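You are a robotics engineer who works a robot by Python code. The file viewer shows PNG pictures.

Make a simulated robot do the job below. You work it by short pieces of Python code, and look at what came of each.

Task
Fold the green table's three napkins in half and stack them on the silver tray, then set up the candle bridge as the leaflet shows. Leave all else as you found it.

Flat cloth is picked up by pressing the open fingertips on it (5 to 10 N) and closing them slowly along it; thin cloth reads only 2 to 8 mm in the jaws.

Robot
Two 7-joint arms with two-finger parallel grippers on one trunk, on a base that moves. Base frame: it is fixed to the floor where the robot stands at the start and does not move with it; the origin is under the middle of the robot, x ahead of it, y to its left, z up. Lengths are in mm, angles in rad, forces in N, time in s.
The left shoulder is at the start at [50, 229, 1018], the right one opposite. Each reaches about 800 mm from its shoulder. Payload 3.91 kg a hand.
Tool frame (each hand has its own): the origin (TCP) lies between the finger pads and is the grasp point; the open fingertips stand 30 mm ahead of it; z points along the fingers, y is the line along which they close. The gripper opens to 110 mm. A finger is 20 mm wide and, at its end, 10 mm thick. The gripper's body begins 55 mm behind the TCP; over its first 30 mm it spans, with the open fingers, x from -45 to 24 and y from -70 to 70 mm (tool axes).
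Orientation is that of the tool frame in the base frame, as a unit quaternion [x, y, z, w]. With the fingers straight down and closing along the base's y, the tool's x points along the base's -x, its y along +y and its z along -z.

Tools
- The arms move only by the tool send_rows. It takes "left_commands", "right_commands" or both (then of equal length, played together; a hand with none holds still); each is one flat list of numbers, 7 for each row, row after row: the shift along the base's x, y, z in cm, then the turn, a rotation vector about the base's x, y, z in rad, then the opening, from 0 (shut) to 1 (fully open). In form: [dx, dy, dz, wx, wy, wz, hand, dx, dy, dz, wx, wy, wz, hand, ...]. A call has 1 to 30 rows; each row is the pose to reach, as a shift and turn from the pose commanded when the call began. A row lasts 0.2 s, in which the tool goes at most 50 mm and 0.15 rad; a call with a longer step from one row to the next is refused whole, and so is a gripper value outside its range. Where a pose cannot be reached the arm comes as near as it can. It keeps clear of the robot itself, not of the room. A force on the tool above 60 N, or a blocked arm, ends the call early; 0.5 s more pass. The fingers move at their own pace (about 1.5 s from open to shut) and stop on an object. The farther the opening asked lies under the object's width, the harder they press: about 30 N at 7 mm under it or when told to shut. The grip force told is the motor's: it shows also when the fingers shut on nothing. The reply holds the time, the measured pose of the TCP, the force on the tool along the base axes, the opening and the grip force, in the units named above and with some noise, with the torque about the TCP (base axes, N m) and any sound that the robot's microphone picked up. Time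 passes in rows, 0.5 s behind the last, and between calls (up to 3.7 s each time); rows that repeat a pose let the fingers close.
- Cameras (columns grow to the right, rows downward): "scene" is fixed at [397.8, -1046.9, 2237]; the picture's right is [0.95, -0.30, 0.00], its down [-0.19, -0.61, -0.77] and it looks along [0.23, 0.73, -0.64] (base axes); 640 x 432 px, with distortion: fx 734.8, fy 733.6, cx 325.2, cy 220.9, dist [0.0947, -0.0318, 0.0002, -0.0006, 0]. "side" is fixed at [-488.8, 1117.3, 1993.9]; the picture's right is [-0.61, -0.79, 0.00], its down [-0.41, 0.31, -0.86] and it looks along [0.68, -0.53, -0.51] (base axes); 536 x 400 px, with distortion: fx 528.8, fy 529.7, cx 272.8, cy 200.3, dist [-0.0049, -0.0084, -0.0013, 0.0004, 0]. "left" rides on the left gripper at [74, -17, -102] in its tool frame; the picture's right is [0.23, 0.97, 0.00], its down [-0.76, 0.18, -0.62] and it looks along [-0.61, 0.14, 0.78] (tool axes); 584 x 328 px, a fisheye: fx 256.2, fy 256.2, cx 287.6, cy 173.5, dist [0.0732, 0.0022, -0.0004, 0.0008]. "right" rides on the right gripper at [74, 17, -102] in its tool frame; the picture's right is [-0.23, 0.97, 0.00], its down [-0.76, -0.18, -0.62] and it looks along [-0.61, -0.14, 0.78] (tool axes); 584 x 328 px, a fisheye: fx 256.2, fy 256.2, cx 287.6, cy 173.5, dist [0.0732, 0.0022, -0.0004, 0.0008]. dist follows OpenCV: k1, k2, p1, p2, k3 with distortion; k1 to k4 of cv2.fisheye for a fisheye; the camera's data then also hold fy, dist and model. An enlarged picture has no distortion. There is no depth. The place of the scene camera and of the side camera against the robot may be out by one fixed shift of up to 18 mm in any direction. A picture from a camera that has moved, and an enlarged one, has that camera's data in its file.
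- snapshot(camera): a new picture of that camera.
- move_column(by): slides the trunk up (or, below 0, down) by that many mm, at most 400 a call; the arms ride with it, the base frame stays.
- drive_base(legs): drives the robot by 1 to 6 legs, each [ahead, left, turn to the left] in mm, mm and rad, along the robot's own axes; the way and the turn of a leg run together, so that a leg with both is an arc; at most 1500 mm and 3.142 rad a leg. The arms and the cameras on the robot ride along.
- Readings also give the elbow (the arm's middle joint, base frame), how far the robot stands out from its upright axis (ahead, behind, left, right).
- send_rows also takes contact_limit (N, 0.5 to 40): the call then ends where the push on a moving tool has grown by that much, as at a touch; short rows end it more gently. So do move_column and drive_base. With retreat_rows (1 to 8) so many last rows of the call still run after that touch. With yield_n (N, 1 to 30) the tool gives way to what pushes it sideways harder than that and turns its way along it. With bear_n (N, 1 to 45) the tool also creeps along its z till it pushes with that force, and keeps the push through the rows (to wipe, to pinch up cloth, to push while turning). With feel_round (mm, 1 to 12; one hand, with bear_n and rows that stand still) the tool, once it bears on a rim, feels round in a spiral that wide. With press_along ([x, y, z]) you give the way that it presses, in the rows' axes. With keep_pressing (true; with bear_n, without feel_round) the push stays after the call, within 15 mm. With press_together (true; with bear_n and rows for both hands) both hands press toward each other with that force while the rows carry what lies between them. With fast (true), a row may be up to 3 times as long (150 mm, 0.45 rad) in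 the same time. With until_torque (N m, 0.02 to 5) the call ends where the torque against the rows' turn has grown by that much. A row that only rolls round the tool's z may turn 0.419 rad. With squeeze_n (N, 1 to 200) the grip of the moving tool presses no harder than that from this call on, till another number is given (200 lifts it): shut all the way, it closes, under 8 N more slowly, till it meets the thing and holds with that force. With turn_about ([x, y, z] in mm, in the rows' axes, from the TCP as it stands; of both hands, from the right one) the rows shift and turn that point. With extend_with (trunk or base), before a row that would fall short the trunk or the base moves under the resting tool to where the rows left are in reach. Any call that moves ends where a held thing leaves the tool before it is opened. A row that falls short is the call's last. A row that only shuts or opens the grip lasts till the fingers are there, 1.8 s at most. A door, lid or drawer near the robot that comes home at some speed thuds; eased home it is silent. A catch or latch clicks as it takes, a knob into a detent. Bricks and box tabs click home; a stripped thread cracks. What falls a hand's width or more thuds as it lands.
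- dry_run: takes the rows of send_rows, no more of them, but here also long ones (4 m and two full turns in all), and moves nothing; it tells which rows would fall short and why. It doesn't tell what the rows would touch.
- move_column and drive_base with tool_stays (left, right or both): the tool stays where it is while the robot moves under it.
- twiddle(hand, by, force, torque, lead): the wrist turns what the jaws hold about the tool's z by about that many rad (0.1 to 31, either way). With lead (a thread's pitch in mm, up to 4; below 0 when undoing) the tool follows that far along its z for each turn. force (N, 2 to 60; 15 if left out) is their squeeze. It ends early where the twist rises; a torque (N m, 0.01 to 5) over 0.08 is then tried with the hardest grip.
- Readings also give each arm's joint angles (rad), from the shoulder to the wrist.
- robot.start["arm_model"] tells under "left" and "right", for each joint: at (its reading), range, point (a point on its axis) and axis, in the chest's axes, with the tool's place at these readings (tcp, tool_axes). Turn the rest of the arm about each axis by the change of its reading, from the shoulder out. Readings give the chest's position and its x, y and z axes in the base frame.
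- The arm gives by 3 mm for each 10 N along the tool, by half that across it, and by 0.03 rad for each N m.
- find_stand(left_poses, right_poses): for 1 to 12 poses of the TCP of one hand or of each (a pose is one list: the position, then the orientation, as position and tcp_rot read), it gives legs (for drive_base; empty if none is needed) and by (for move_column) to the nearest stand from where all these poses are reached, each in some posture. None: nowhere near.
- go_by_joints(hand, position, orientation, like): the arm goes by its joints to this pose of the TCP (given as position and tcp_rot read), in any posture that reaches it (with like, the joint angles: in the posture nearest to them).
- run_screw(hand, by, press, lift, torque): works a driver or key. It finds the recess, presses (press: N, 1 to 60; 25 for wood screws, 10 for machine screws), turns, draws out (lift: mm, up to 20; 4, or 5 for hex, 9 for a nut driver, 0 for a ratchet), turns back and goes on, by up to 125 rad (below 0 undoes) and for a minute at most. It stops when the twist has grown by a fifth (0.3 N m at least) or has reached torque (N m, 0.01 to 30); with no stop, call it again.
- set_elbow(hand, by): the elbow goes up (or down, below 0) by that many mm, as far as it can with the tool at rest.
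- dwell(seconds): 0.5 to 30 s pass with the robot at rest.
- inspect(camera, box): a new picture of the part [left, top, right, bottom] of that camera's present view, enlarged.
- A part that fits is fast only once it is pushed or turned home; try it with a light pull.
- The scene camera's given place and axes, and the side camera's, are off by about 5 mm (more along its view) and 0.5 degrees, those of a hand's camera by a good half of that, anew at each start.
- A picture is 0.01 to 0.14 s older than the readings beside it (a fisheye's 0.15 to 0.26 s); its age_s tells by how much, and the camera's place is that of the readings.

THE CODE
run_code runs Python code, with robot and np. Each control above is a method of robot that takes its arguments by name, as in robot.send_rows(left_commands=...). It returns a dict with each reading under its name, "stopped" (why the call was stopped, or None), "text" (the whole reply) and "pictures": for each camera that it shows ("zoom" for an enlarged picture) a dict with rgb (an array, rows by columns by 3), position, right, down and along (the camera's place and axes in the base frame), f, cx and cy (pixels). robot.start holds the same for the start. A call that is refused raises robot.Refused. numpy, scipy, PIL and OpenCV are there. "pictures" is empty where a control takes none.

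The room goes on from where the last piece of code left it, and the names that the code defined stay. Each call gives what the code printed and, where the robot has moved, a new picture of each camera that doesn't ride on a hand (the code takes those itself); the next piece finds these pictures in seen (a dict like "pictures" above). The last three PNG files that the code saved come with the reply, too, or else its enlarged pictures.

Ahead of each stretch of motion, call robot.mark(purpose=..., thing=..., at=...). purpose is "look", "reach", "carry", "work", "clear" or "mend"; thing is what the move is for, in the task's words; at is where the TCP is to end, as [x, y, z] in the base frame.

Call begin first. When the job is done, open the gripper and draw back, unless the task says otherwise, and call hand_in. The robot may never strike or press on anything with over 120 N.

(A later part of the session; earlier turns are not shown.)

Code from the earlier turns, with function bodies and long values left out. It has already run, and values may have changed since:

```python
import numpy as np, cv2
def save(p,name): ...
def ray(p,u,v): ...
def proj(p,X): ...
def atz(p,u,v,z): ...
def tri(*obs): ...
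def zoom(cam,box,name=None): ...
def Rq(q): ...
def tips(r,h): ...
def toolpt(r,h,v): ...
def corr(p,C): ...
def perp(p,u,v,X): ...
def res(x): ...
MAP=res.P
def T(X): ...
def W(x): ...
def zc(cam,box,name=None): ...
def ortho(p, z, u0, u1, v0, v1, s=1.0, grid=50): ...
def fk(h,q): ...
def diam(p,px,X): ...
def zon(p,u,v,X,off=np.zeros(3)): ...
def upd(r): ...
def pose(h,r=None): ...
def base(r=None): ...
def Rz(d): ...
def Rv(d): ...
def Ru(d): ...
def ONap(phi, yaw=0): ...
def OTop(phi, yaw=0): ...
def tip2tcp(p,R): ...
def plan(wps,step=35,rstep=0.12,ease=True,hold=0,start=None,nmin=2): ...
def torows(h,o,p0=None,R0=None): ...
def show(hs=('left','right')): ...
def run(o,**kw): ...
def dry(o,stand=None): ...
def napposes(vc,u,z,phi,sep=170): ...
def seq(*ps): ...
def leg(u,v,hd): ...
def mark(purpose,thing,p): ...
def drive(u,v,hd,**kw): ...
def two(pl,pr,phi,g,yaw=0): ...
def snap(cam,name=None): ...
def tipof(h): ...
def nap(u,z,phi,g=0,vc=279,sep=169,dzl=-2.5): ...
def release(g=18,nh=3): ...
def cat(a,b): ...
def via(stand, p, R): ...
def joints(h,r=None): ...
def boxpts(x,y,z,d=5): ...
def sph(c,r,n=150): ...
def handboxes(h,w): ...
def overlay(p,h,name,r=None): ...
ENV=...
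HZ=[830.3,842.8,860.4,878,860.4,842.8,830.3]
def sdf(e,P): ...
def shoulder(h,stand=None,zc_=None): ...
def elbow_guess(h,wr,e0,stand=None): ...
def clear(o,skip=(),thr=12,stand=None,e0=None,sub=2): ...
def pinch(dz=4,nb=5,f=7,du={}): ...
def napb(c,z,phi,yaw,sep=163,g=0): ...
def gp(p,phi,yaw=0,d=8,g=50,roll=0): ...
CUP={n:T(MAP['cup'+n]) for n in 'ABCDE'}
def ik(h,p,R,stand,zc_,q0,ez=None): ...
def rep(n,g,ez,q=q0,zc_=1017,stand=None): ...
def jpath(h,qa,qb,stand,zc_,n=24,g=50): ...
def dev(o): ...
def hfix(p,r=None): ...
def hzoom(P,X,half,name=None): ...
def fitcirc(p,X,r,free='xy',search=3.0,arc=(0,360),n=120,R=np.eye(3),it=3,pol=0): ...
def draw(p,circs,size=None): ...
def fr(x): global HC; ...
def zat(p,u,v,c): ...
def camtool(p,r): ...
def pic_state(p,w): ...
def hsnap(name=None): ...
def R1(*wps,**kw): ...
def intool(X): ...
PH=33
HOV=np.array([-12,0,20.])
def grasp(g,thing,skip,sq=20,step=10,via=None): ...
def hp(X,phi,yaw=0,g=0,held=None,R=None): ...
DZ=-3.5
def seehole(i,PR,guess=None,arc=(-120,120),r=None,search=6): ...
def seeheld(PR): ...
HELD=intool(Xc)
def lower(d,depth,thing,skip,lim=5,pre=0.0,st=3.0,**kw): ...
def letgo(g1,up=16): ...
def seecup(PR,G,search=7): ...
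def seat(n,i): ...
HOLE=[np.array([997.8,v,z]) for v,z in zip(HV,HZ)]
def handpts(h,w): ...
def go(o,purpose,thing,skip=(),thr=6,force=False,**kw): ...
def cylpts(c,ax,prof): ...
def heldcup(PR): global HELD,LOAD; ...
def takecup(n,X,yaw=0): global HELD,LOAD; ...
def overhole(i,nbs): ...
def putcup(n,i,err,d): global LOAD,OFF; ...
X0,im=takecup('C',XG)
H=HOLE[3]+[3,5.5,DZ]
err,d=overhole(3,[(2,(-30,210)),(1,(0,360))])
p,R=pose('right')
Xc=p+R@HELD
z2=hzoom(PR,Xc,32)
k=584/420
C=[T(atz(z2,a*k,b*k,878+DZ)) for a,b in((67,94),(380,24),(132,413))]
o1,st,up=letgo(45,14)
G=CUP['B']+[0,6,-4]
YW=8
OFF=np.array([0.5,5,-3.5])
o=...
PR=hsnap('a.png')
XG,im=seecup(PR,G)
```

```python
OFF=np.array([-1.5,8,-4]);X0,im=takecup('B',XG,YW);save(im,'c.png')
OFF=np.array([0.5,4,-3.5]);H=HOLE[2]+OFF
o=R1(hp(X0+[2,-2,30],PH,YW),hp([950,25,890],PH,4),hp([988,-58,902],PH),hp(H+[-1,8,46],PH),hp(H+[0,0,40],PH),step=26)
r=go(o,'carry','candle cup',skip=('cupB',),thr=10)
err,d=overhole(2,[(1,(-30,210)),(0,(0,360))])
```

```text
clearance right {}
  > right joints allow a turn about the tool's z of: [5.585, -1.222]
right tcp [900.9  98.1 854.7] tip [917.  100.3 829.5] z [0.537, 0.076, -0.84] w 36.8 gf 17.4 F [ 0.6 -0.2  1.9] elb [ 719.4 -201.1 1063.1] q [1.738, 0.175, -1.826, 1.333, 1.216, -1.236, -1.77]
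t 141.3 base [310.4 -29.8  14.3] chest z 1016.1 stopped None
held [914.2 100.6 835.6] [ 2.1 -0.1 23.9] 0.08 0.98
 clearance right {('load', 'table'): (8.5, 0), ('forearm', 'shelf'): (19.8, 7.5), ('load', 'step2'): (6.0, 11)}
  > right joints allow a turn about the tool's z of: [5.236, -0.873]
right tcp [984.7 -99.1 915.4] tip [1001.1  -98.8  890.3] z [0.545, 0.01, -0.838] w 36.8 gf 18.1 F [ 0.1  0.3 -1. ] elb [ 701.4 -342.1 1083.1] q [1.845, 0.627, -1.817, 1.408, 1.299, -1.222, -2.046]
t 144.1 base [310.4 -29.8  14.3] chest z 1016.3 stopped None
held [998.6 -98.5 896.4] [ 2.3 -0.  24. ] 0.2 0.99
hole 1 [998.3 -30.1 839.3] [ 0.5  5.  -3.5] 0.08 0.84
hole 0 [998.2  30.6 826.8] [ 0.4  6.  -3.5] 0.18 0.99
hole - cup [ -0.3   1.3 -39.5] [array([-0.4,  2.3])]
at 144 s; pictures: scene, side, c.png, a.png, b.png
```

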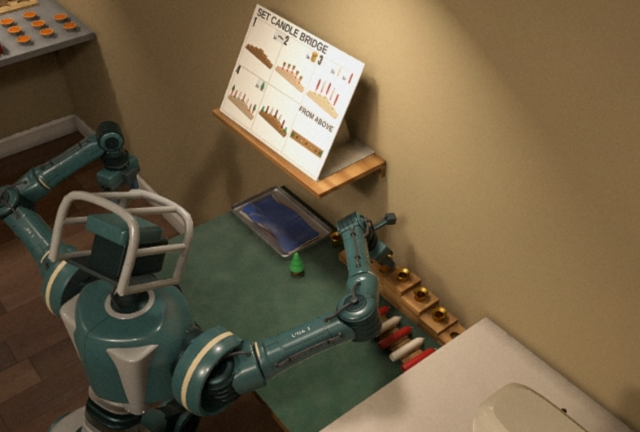

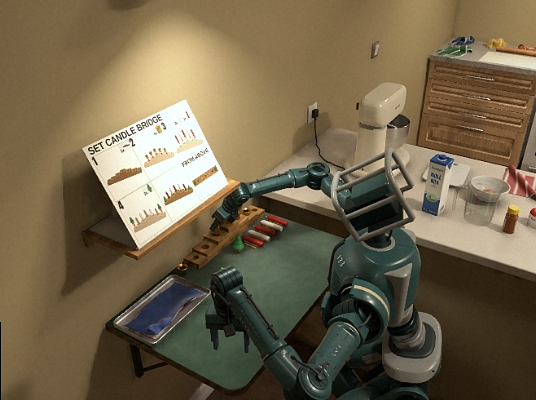

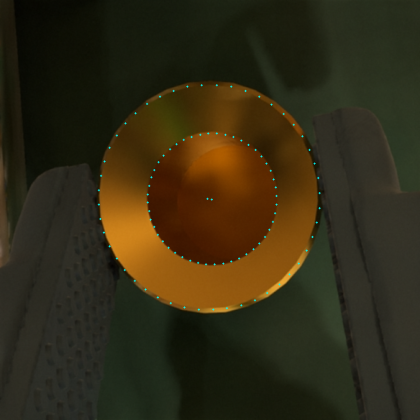

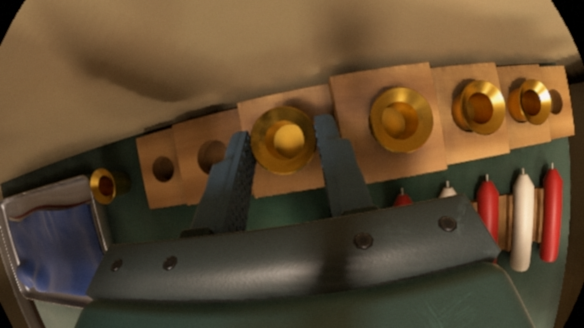

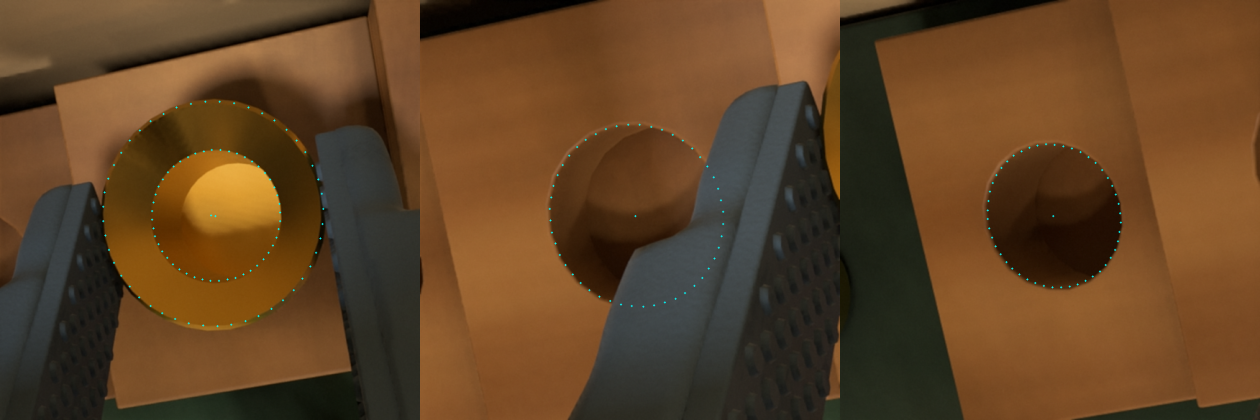

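```python
def corners(i,pts):
    PR=hsnap();p,R=pose('right');Xc=p+R@HELD;z2=hzoom(PR,Xc,32);k=584/420
    C=[T(atz(z2,a*k,b*k,HZ[i]+DZ)) for a,b in pts];print(C);return (C[1]+C[2])/2-Xc
e2=corners(2,((55,87),(367,17),(118,407)));print(e2)
assert np.linalg.norm(e2[:2]-err[:2])<1.5
putcup('B',2,(e2+err)/2,d)
o1,st,up=letgo(43,14)
G=CUP['A']+[-1,8,-4];YW=14;OFF=np.array([0,6,-3.5])
o=cat(o1,R1(up,gp([990,-40,893],PH,3,g=50),gp([982,55,878],PH,10,g=52),gp(G+Rz(YW)@HOV,PH,YW,g=50),step=28,start=st))
clear({'right':[(lambda g:(g[0]-OFF,g[1],g[2]))(gp(G,PH,YW,g=50))]},skip=('cupA',),thr=15)
r=go(o,'reach','candle cup',skip=('cupB',),thr=12)
PR=hsnap('a.png');XG,im=seecup(PR,G);save(im,'b.png');Zw=zc('scene',[365,250,470,335],'c.png')
```

```text
[array([1034.1,  -64.7,  856.9]), array([1034.2, -131.8,  856.9]), array([963.4, -64.7, 856.9])]
[  0.2   0.2 -39.5]
 clearance right {('finger', 'step3'): (3.7, 9)}
  > right joints allow a turn about the tool's z of: [5.236, -0.873]
  > stopped in row 9 (right hand): the force on the tool changed by as much as was asked; the commanded pose now lies on the row's line, as far along as the tool got
right tcp [985.5 -97.7 903.6] tip [1002.   -97.4  878.6] z [0.551, 0.012, -0.834] w 36.8 gf 17.7 F [ 0.9  0.9 -0.3] elb [ 702.5 -341.5 1076.9] q [1.822, 0.628, -1.82, 1.415, 1.274, -1.203, -2.026]
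t 146.3 base [310.4 -29.8  14.3] chest z 1016.3 stopped stopped in row 9 (right hand): the force on the tool changed by as much as was asked; the commanded pose now lies on the row's line, as far along as the tool got
went down 11.7 moment [0.04, -0.02, 0.01]
rim above step 27.9
Traceback (most recent call last):
  File "code72", line 6, in <module>
    putcup('B',2,(e2+err)/2,d)
    ~~~~~~^^^^^^^^^^^^^^^^^^^^
  File "code67", line 6, in putcup
    assert rim<22.5
           ^^^^^^^^
AssertionError
at 146 s; pictures: scene, side, 310_zoom.png
```

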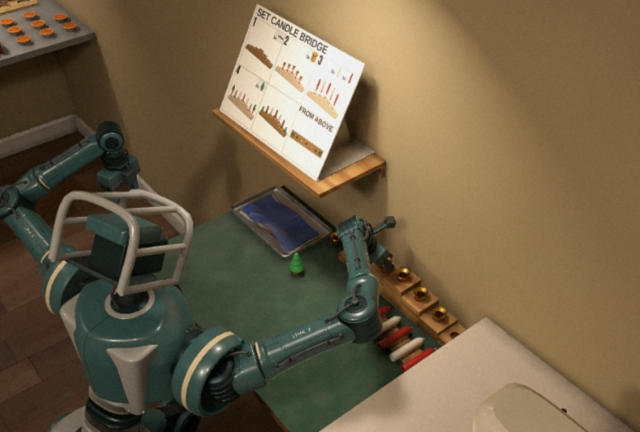

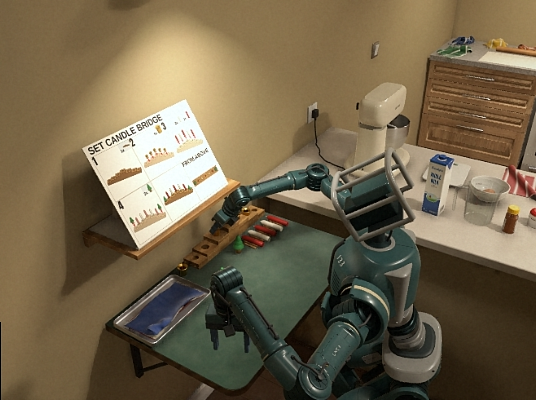

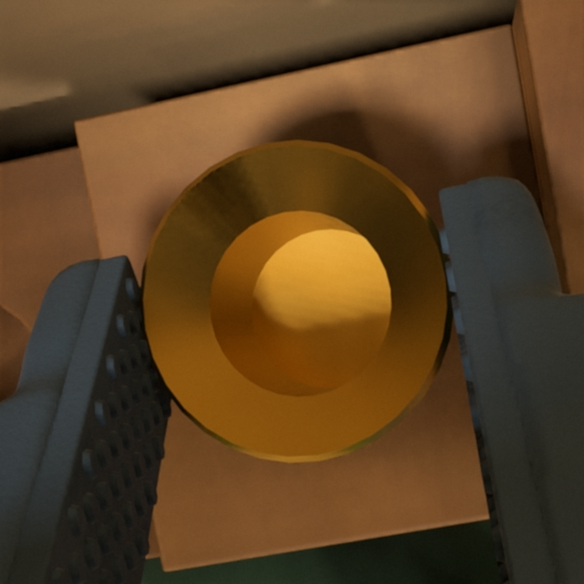

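```python
PR=hsnap();p,R=pose('right');Xc=p+R@HELD;z2=hzoom(PR,Xc,32,'a.png');print(Xc)
Zw=zc('side',[200,220,245,254],'b.png');Zw=zc('scene',[355,245,415,290],'c.png')
```

```text
[999.4 -97.  884.5]
at 146 s; pictures: a.png, b.png, c.png
```

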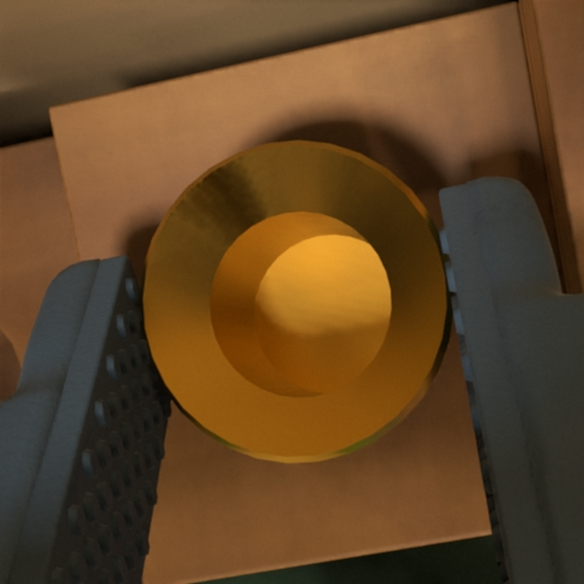

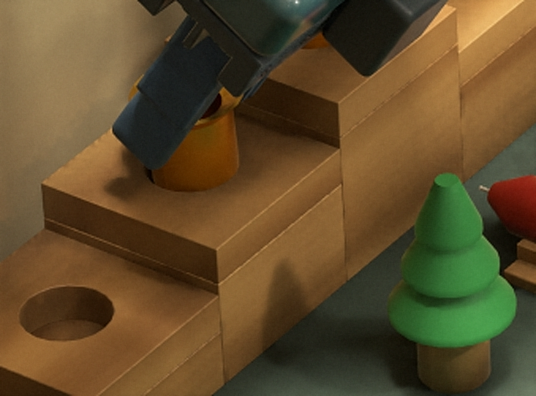

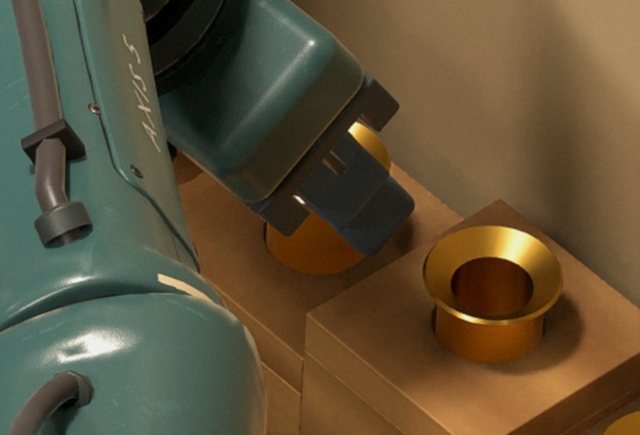

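```python
z0=pose('right')[0][2]
lower([0,0],10,'candle cup',('cupB','step2'),lim=7,pre=1,st=1.8)
print('rim above step',27.6-(z0-pose('right')[0][2]))
Zw=zc('side',[200,220,245,254],'b.png')
```

```text
clearance right {('finger', 'step3'): (4.8, 6)}
  > right joints allow a turn about the tool's z of: [5.236, -0.873]
  > stopped in row 6 (right hand): the force on the tool changed by as much as was asked; the commanded pose now lies on the row's line, as far along as the tool got
right tcp [985.7 -97.7 903.2] tip [1002.3  -97.4  878.2] z [0.555, 0.01, -0.832] w 36.8 gf 18.0 F [1.1 1.1 0.2] elb [ 702.7 -341.5 1075.9] q [1.82, 0.628, -1.817, 1.419, 1.265, -1.203, -2.026]
t 148.0 base [310.3 -29.8  14.3] chest z 1016.3 stopped stopped in row 6 (right hand): the force on the tool changed by as much as was asked; the commanded pose now lies on the row's line, as far along as the tool got
went down 0.1 moment [0.05, -0.03, 0.01]
rim above step 27.513901176004516
at 148 s; pictures: scene, side, b.png
```

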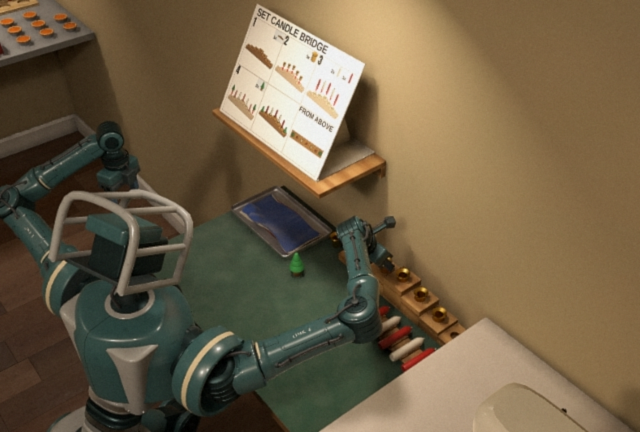

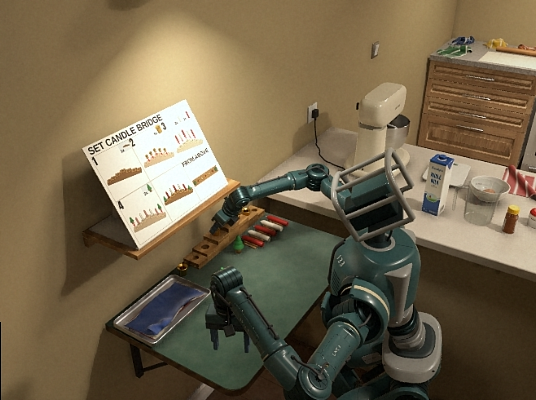

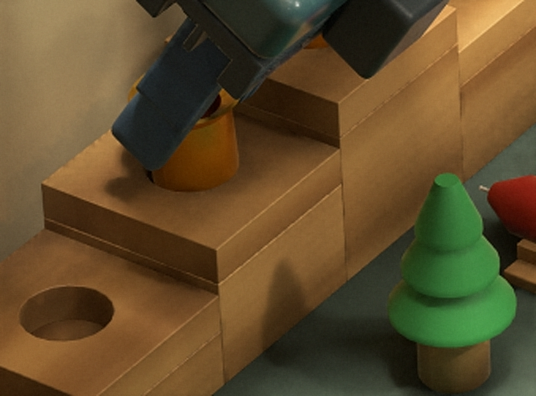

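```python
Za=zc('side',[208,224,232,242]);Zb=zc('scene',[372,256,402,277])
h2=HOLE[2]
def up2(p,k=1.6):
    q=dict(p);q['rgb']=cv2.resize(p['rgb'],None,fx=k,fy=k,interpolation=cv2.INTER_CUBIC);q['f']=p['f']*k;q['cx']=(p['cx']+.5)*k-.5;q['cy']=(p['cy']+.5)*k-.5
    q['rgb']=np.clip((q['rgb']/255.)**0.7*255,0,255).astype(np.uint8);return q
save(draw(up2(Za),[(h2,15.2),(h2+[0,0,27.5],18.7)]),'a.png');save(draw(up2(Zb),[(h2,15.2),(h2+[0,0,27.5],18.7)]),'b.png')
PR=hsnap();p,R=pose('right');Xc=p+R@HELD;z2=hzoom(PR,Xc,32)
print(fitcirc(z2,Xc-[0,0,5],11.2,'xyz',search=2,it=3),Xc)
print(fitcirc(z2,Xc-[0,0,30],11.0,'xy',search=2,it=3,arc=(20,160)))
save(z2,'c.png')
```

```text
(array([999.2, -97.4, 882. ]), 11.2, 0.04, 0.97) [999.7 -97.  884.2]
(array([998.3, -97.3, 854.2]), 11.0, 0.09, 0.85)
at 148 s; pictures: a.png, b.png, c.png
```

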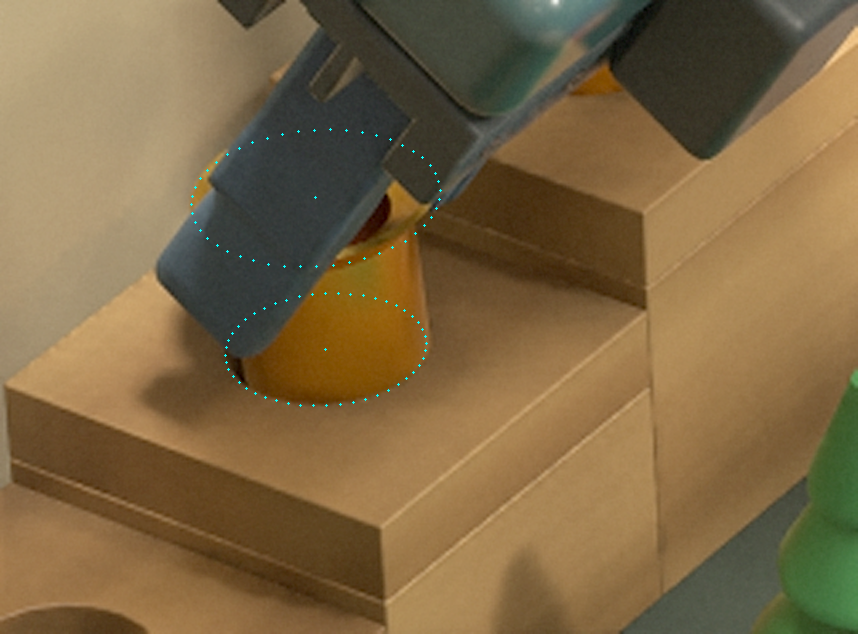

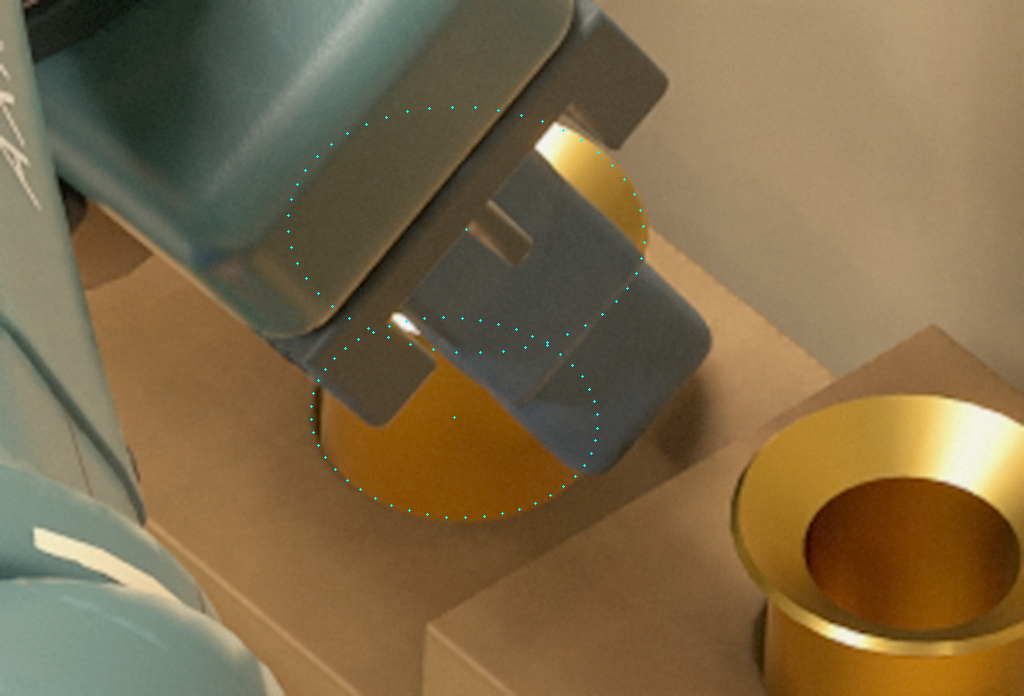

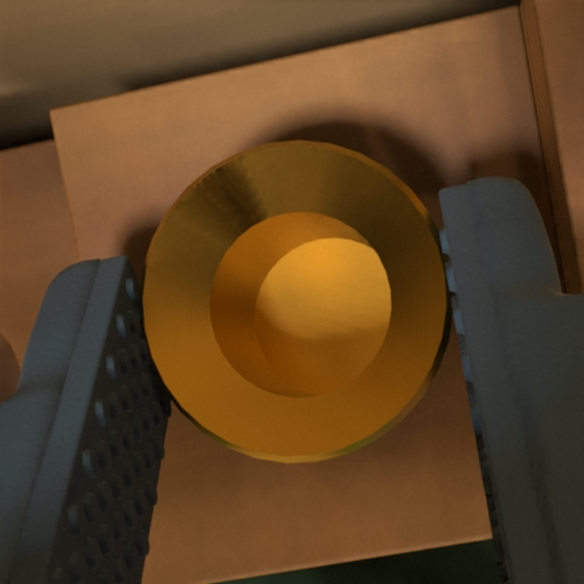

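```python
z0=pose('right')[0][2]
lower([1.0,1.0],10,'candle cup',('cupB','step2'),lim=6,pre=-0.5,st=2)
print('rim above step',27.5-(z0-pose('right')[0][2]))
Za=zc('side',[208,224,232,242]);save(draw(up2(Za),[(h2,15.2),(h2+[0,0,20],18.7)]),'a.png')
```

```text
clearance right {('finger', 'step3'): (4.9, 7)}
  > right joints allow a turn about the tool's z of: [5.236, -0.873]
  > stopped in row 6 (right hand): the force on the tool changed by as much as was asked; the commanded pose now lies on the row's line, as far along as the tool got
right tcp [985.8 -96.7 902.2] tip [1002.2  -96.6  877.1] z [0.548, 0.004, -0.837] w 36.7 gf 18.1 F [ 0.1 -0.  -0.9] elb [ 703.4 -339.7 1076. ] q [1.817, 0.621, -1.815, 1.407, 1.272, -1.213, -2.032]
t 149.7 base [310.3 -29.8  14.3] chest z 1016.3 stopped stopped in row 6 (right hand): the force on the tool changed by as much as was asked; the commanded pose now lies on the row's line, as far along as the tool got
went down 0.7 moment [0.03, 0.02, 0.01]
rim above step 26.780178865561766
at 150 s; pictures: scene, side, a.png
```

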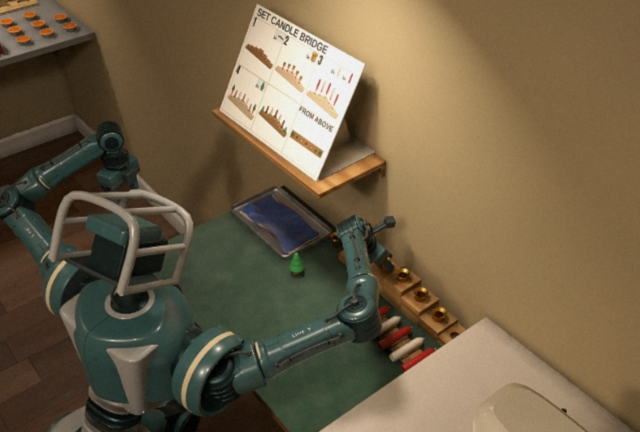

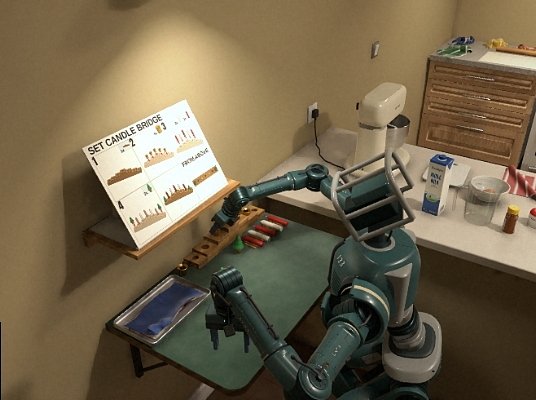

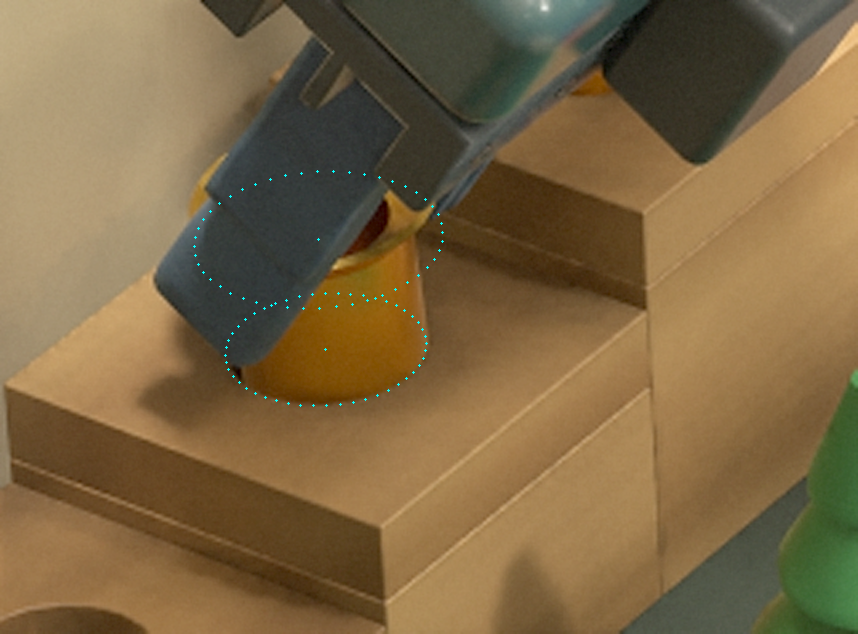

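```python
p,R=pose('right');LOAD=None
r=go({'right':[(p,R,43)]},'carry','candle cup',skip=('cupB',))
Za=zc('side',[208,224,232,242]);save(draw(up2(Za),[(h2,15.2),(h2+[0,0,20],18.7)]),'a.png')
PR=hsnap();z2=hzoom(PR,Xc,32,'b.png');print(fitcirc(z2,Xc-[0,0,10],11.2,'xyz',search=3,it=4))
```

```text
clearance right {('finger', 'step3'): (3.8, 0)}
  > right joints allow a turn about the tool's z of: [5.236, -0.873]
right tcp [985.9 -96.7 902.5] tip [1002.3  -96.6  877.4] z [0.548, 0.003, -0.837] w 42.7 gf 0.0 F [ 0.   0.  -0.4] elb [ 703.4 -339.7 1076. ] q [1.817, 0.621, -1.813, 1.407, 1.272, -1.213, -2.032]
t 150.3 base [310.4 -29.8  14.3] chest z 1016.4 stopped None
(array([998.2, -98.3, 873.8]), 11.2, 0.04, 0.96)
at 150 s; pictures: scene, side, a.png, b.png
```

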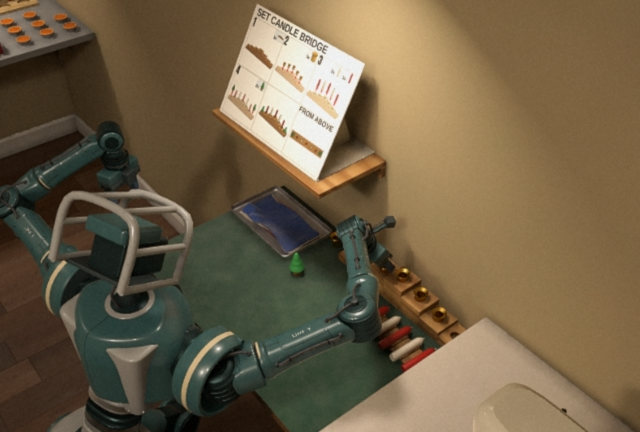

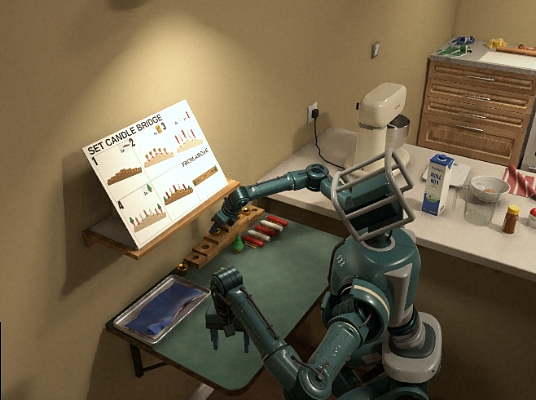

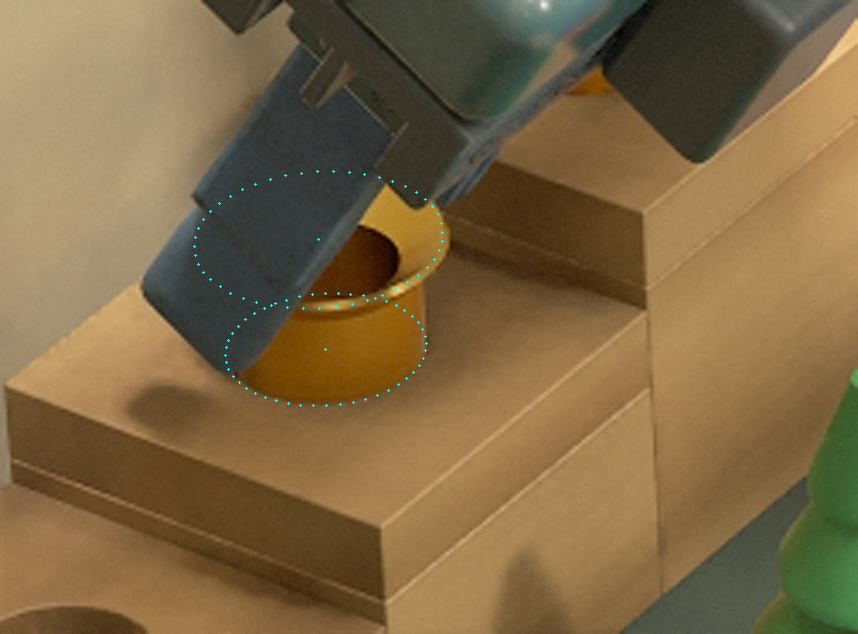

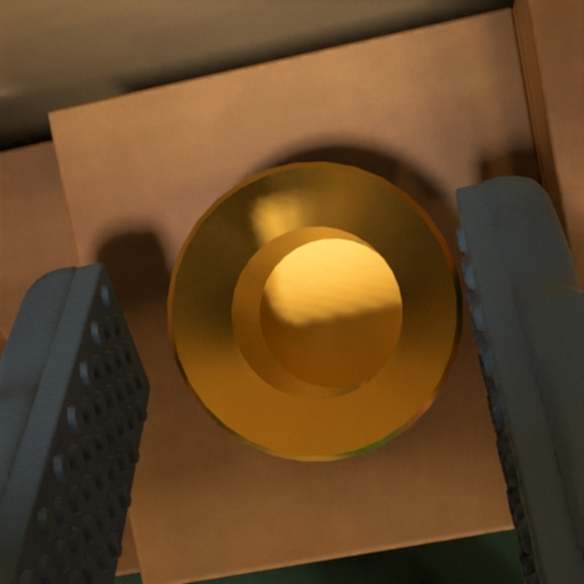

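```python
seat('B',2)
G=CUP['A']+[-1,8,-4];YW=12;OFF=np.array([0,6,-3.5]);p,R=pose('right')
o=R1((p+[-2,0,12],R,43),gp([990,-40,893],PH,3,g=50),gp([982,55,878],PH,10,g=50),gp(G+Rz(YW)@HOV,PH,YW,g=50),step=28)
clear({'right':[(lambda g:(g[0]-OFF,g[1],g[2]))(gp(G,PH,YW,g=50))]},skip=('cupA',),thr=15)
r=go(o,'reach','candle cup',skip=('cupB',),thr=12)
PR=hsnap('a.png');XG,im=seecup(PR,G);save(im,'b.png');Zw=zc('scene',[365,250,470,335],'c.png')
```

```text
clearance right {('finger', 'tray'): (3.5, 0)}
 clearance right {('finger', 'step3'): (6.6, 0), ('forearm', 'shelf'): (28.9, 3), ('finger', 'cupA'): (11.9, 9)}
  > right joints allow a turn about the tool's z of: [5.76, -0.873]
right tcp [972.  102.3 875.1] tip [987.9 105.6 849.9] z [0.529, 0.111, -0.842] w 49.7 gf 0.1 F [-0.1 -0.5  0.1] elb [ 716.  -175.4 1050. ] q [1.693, 0.091, -1.747, 0.955, 1.292, -1.166, -2.142]
t 152.8 base [310.4 -29.8  14.3] chest z 1015.9 stopped None
cup [994.5 107.3 838. ] [ 0.6 -0.6  1.8] 0.04 1.0 in tool [ 0.4  0.4 44. ]
at 153 s; pictures: scene, side, a.png, b.png, c.png
```

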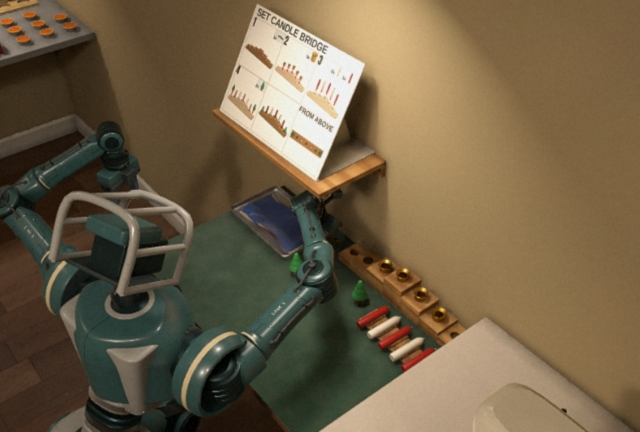

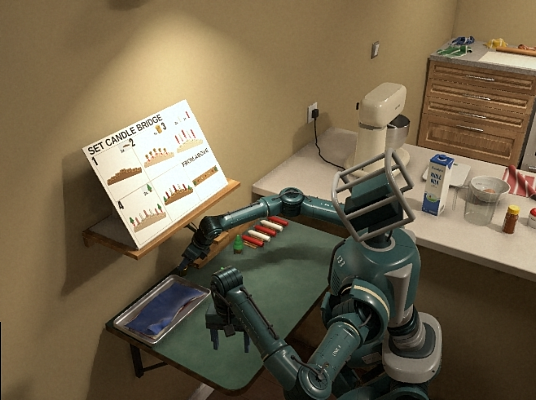

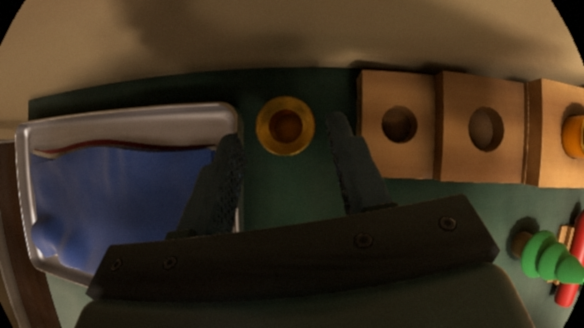

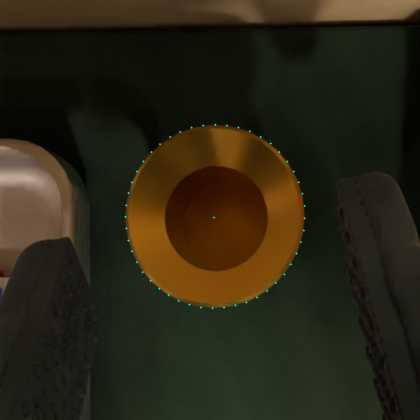

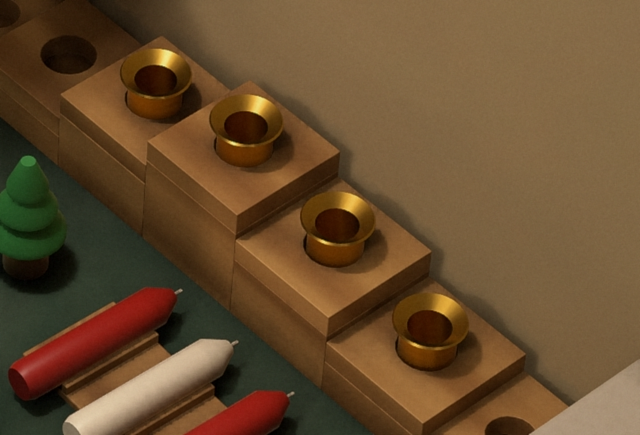

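```python
OFF=np.array([0,7.5,-2.5]);LOAD=None
r=grasp(gp(XG+[-0.3,0,-0.5],PH,YW,d=7.5,g=46),'candle cup',('cupA',));HELD=np.array([0,0,22.5])
PR=hsnap();X0,im=heldcup(PR);save(im,'c.png')
OFF=np.array([0.5,5,-3.5]);H=HOLE[1]+OFF
o=R1(hp(X0+[0,-2,30],PH,YW),hp([997,50,884],PH,6),hp(H+[0,12,46],PH,0),hp(H+[0,0,40],PH),step=22)
r=go(o,'carry','candle cup',skip=('cupA',),thr=10)
err,d=overhole(1,[(0,(-30,210))])
```

```text
clearance right {('finger', 'tray'): (5.7, 3)}
  > right joints allow a turn about the tool's z of: [5.76, -0.698]
right tcp [984.  104.1 856.1] tip [1000.   107.6  831. ] z [0.534, 0.116, -0.838] w 37.0 gf 17.3 F [ 0.2 -0.1  0.1] elb [ 715.2 -166.5 1040. ] q [1.66, 0.063, -1.777, 0.88, 1.299, -1.107, -2.176]
t 154.9 base [310.4 -29.8  14.3] chest z 1016.9 stopped None
held [995.5 106.9 837.2] [ 0.6  0.1 22.9] 0.04 1.0
 clearance right {('load', 'table'): (9.1, 0), ('load', 'step1'): (6.0, 9)}
  > right joints allow a turn about the tool's z of: [5.934, -1.047]
right tcp [986.5 -30.6 898.4] tip [1002.8  -30.5  873.2] z [0.545, 0.003, -0.839] w 37.0 gf 17.4 F [ 0.3  0.4 -0.4] elb [ 717.8 -281.7 1072.1] q [1.777, 0.433, -1.785, 1.267, 1.265, -1.241, -1.981]
t 157.3 base [310.4 -29.8  14.3] chest z 1017.0 stopped None
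held [998.1 -30.  879.4] [ 0.6  0.1 22.9] 0.06 0.98
hole 0 [999.3  29.5 826.8] [ 1.5  4.9 -3.5] 0.08 0.83
hole - cup [  1.2  -0.2 -40.1] []
at 157 s; pictures: scene, side, c.png, a.png, b.png
```

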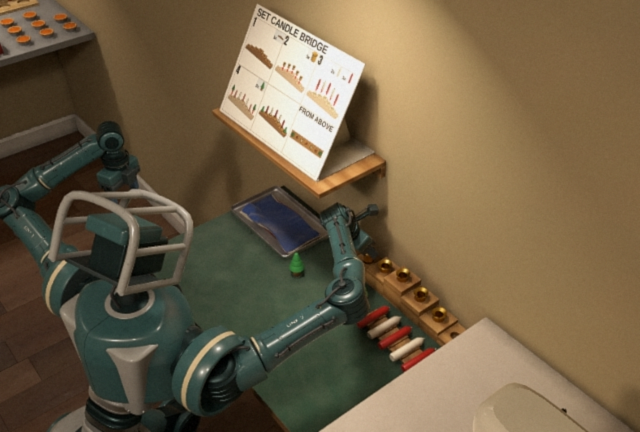

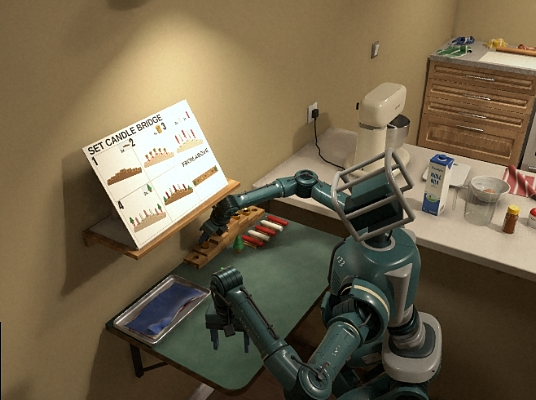

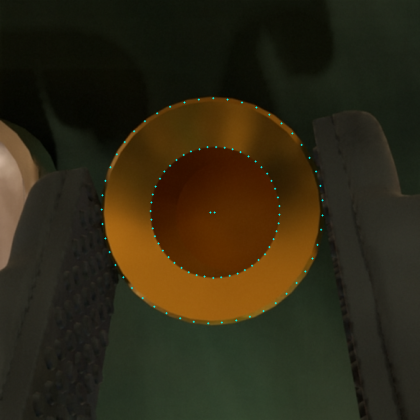

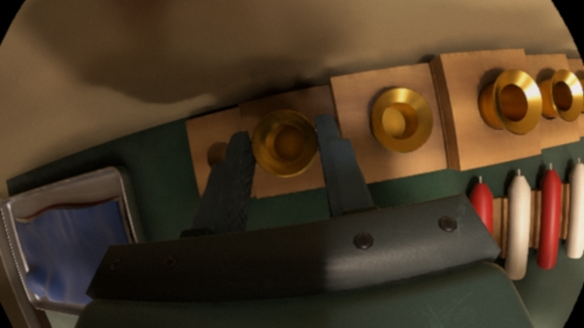

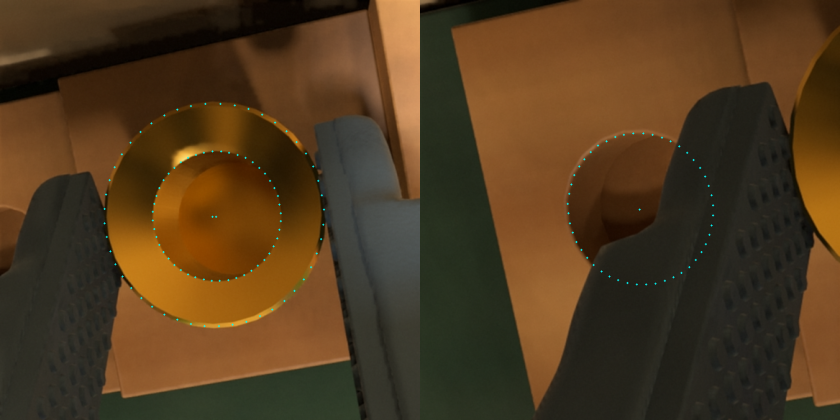

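```python
e2=corners(1,((58,79),(368,9),(124,398)));print(e2)
assert np.linalg.norm(e2[:2]-err[:2])<1.5
putcup('A',1,(e2+err)/2+[0.2,0,0],d)
Ka=zc('side',[240,208,295,252],'a.png');Kb=zc('scene',[345,295,445,375],'b.png')
```

```text
[array([1034.8,    3. ,  839.3]), array([1034.8,  -64.2,  839.3]), array([963.6,   2.7, 839.3])]
[  1.1  -0.8 -40.1]
 clearance right {('finger', 'step2'): (3.8, 9)}
  > right joints allow a turn about the tool's z of: [5.934, -1.047]
  > stopped in row 10 (right hand): the force on the tool changed by as much as was asked; the commanded pose now lies on the row's line, as far along as the tool got
right tcp [987.9 -30.5 878.4] tip [1004.2  -30.4  853.2] z [0.544, 0.003, -0.839] w 37.0 gf 17.5 F [ 0.2 -0.2  0.3] elb [ 719.1 -281.3 1061.9] q [1.742, 0.433, -1.791, 1.267, 1.236, -1.215, -1.963]
t 160.2 base [310.4 -29.8  14.3] chest z 1017.0 stopped stopped in row 10 (right hand): the force on the tool changed by as much as was asked; the commanded pose now lies on the row's line, as far along as the tool got
went down 19.9 moment [0.04, 0.02, 0.01]
rim above step 20.2
at 160 s; pictures: scene, side, a.png, b.png
```

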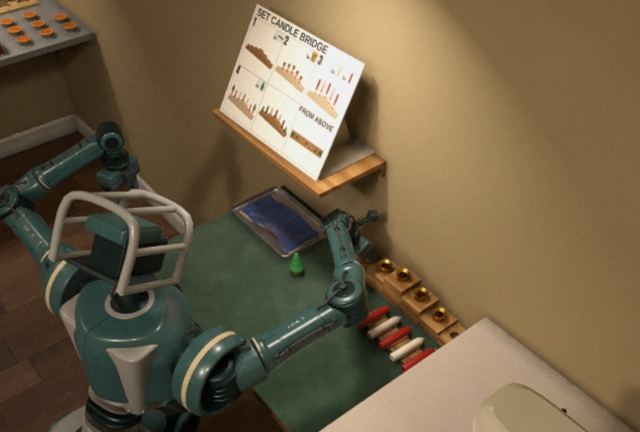

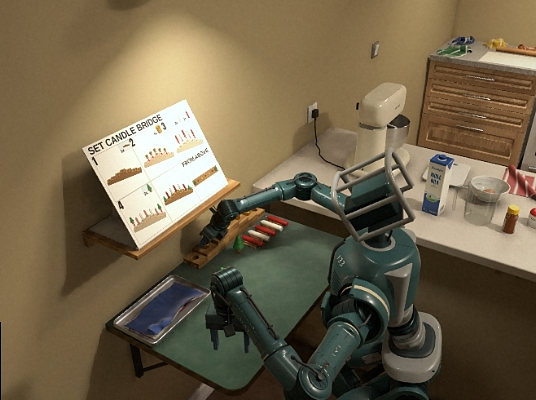

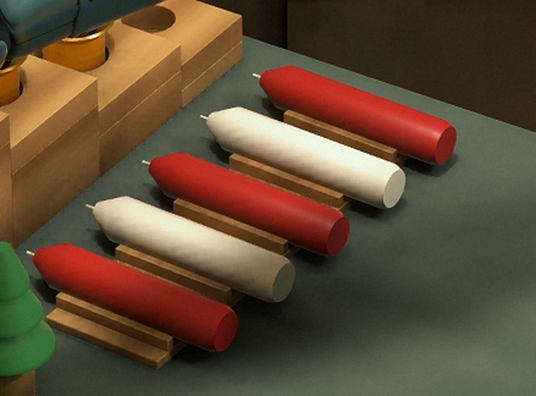

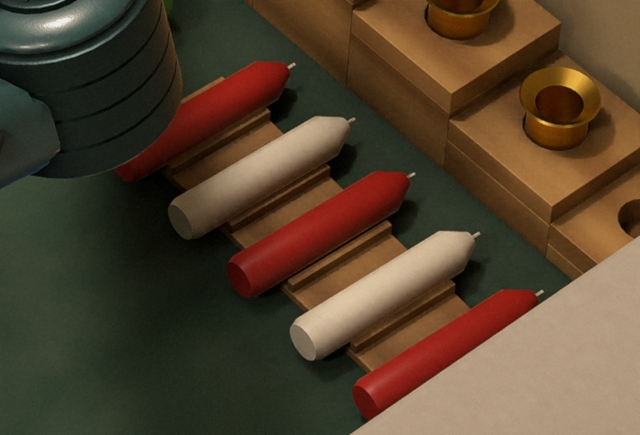

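```python
Ka2=up2(zc('side',[242,232,266,250]),1.5);Kb2=up2(zc('scene',[378,328,412,352]),1.5)
save(Ka2,'a.png');save(Kb2,'b.png')
```

```text
at 160 s; pictures: a.png, b.png
```

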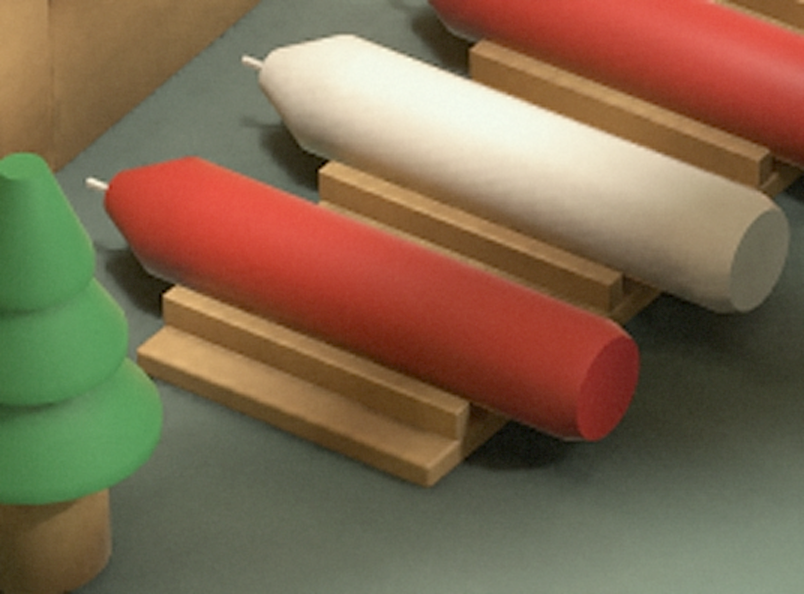

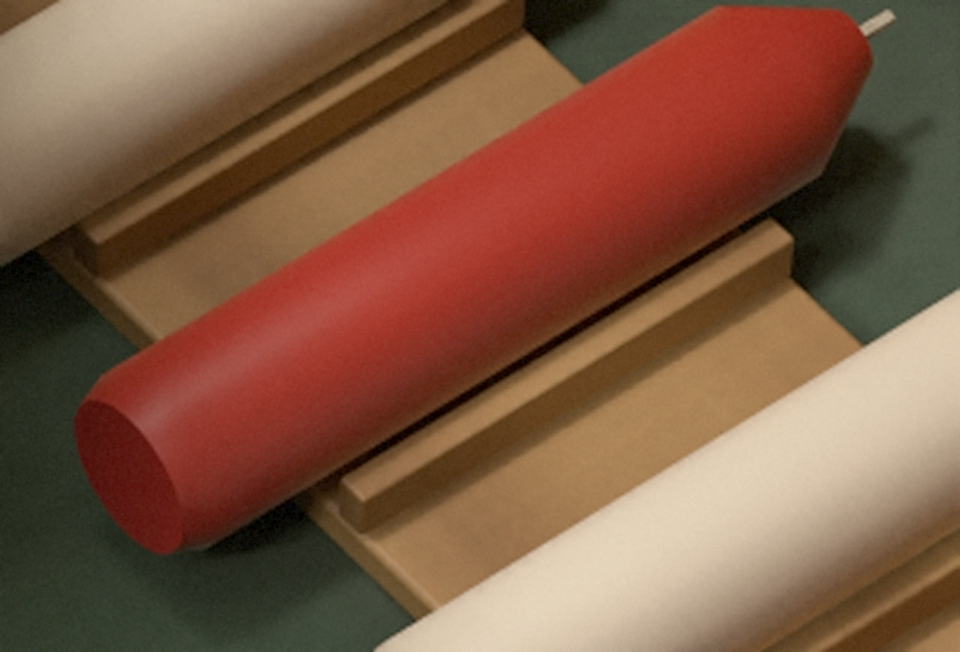

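```python
P0=atz(Ka2,428,487,806.3);print('plate corner',T(P0),'top',zon(Ka2,428,466,P0))
zp=zon(Ka2,428,466,P0);P1=atz(Ka2,460,440,zp);print('rail foot',T(P1),'top',zon(Ka2,460,408,P1))
P2=atz(Kb2,362,533,zp);zr=zon(Kb2,362,500,P2);print('rail foot',T(P2),'top',zr,'inner',T(atz(Kb2,341,480,zr)),'far',T(atz(Kb2,793,241,zr)))
print('bottom face',T(atz(Kb2,131,477,821.5)),'tip',T(atz(Kb2,858,35,821.5)),'shoulder',T(atz(Kb2,772,90,821.5)),'dia',diam(Kb2,187,MAP['bot2']))
CB=[T(MAP['bot%d'%i]) for i in range(5)];CW=[T(MAP['wick%d'%i]) for i in range(5)]
for b_,w_ in zip(CB,CW): print(np.degrees(np.arctan2(*(w_-b_)[[1,0]])).round(1),np.linalg.norm(w_-b_).round(1))
```

```text
plate corner [ 859.8 -162.4  806.3] top 810.4820204769594
rail foot [ 859.3 -171.3  810.5] top 816.8496907108838
rail foot [ 855.  -284.   810.5] top 815.7687069305641 inner [ 854.9 -280.4  815.8] far [ 914.3 -286.2  815.8]
bottom face [ 834.6 -269.8  821.5] tip [ 935.7 -272.9  821.5] shoulder [ 923.3 -272.8  821.5] dia 19.541933455543372
-2.2 105.7
-2.5 105.2
-2.5 104.8
-2.1 105.4
-2.6 105.2
at 160 s; pictures: none, as the robot has not moved
```

```python
ENV['rack']=('b',(852,919),(-380,-163),(804,816.3))
CY=-2.3;PP=-4
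def cgrip(i,s=76): return CB[i]+(CW[i]-CB[i])/np.linalg.norm(CW[i]-CB[i])*s
def cp(X,dz=0,g=28,roll=0):
    R=Rz(CY)@Ru(roll)@OTop(PP);return (np.array(X,float)+[0,0,dz]-25.7*R[:,2],R,g)
OFF=np.array([1,4,-3.5]);G=cgrip(0)+OFF;G[2]=821+DZ
o1,st,up=letgo(43,14)
o=cat(o1,R1(up,gp([978,-70,906],30,0,g=40),gp([942,-148,903],12,0,g=32),cp(G,42),cp(G,24),step=28,start=st))
clear({'right':[(lambda g:(g[0]-OFF,g[1],g[2]))(cp(G))]},skip=('candle0','rack'),thr=15)
r=go(o,'reach','red candle',skip=('cupA',),thr=12)
PR=hsnap('a.png');z=hzoom(PR,G,60);save(ortho(z,G[2],840,960,G[1]-45,G[1]+45,6,10),'b.png');print(G)
Kb=zc('scene',[335,235,445,345],'c.png')
```

```text
clearance right {('finger', 'table'): (12.0, 0), ('finger', 'candle1'): (9.6, 0)}
 clearance right {('finger', 'step1'): (8.8, 0), ('finger', 'step2'): (3.1, 0), ('forearm', 'shelf'): (18.0, 3), ('finger', 'cupB'): (8.4, 2.5)}
  > right joints allow a turn about the tool's z of: [5.411, -0.524]
right tcp [ 915.9 -182.1  865.8] tip [ 913.8 -182.2  835.9] z [-0.068, -0.003, -0.998] w 30.0 gf 0.0 F [ 0.5 -0.1  0.1] elb [ 695.  -370.4 1052. ] q [1.728, 0.735, -1.712, 1.244, 1.737, -1.627, -2.354]
t 163.2 base [310.4 -29.8  14.3] chest z 1017.1 stopped None
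  pose moved since reading [-1.5  0.4  0.4]
[ 915.  -182.3  817.5]
at 163 s; pictures: scene, side, a.png, b.png, c.png
```

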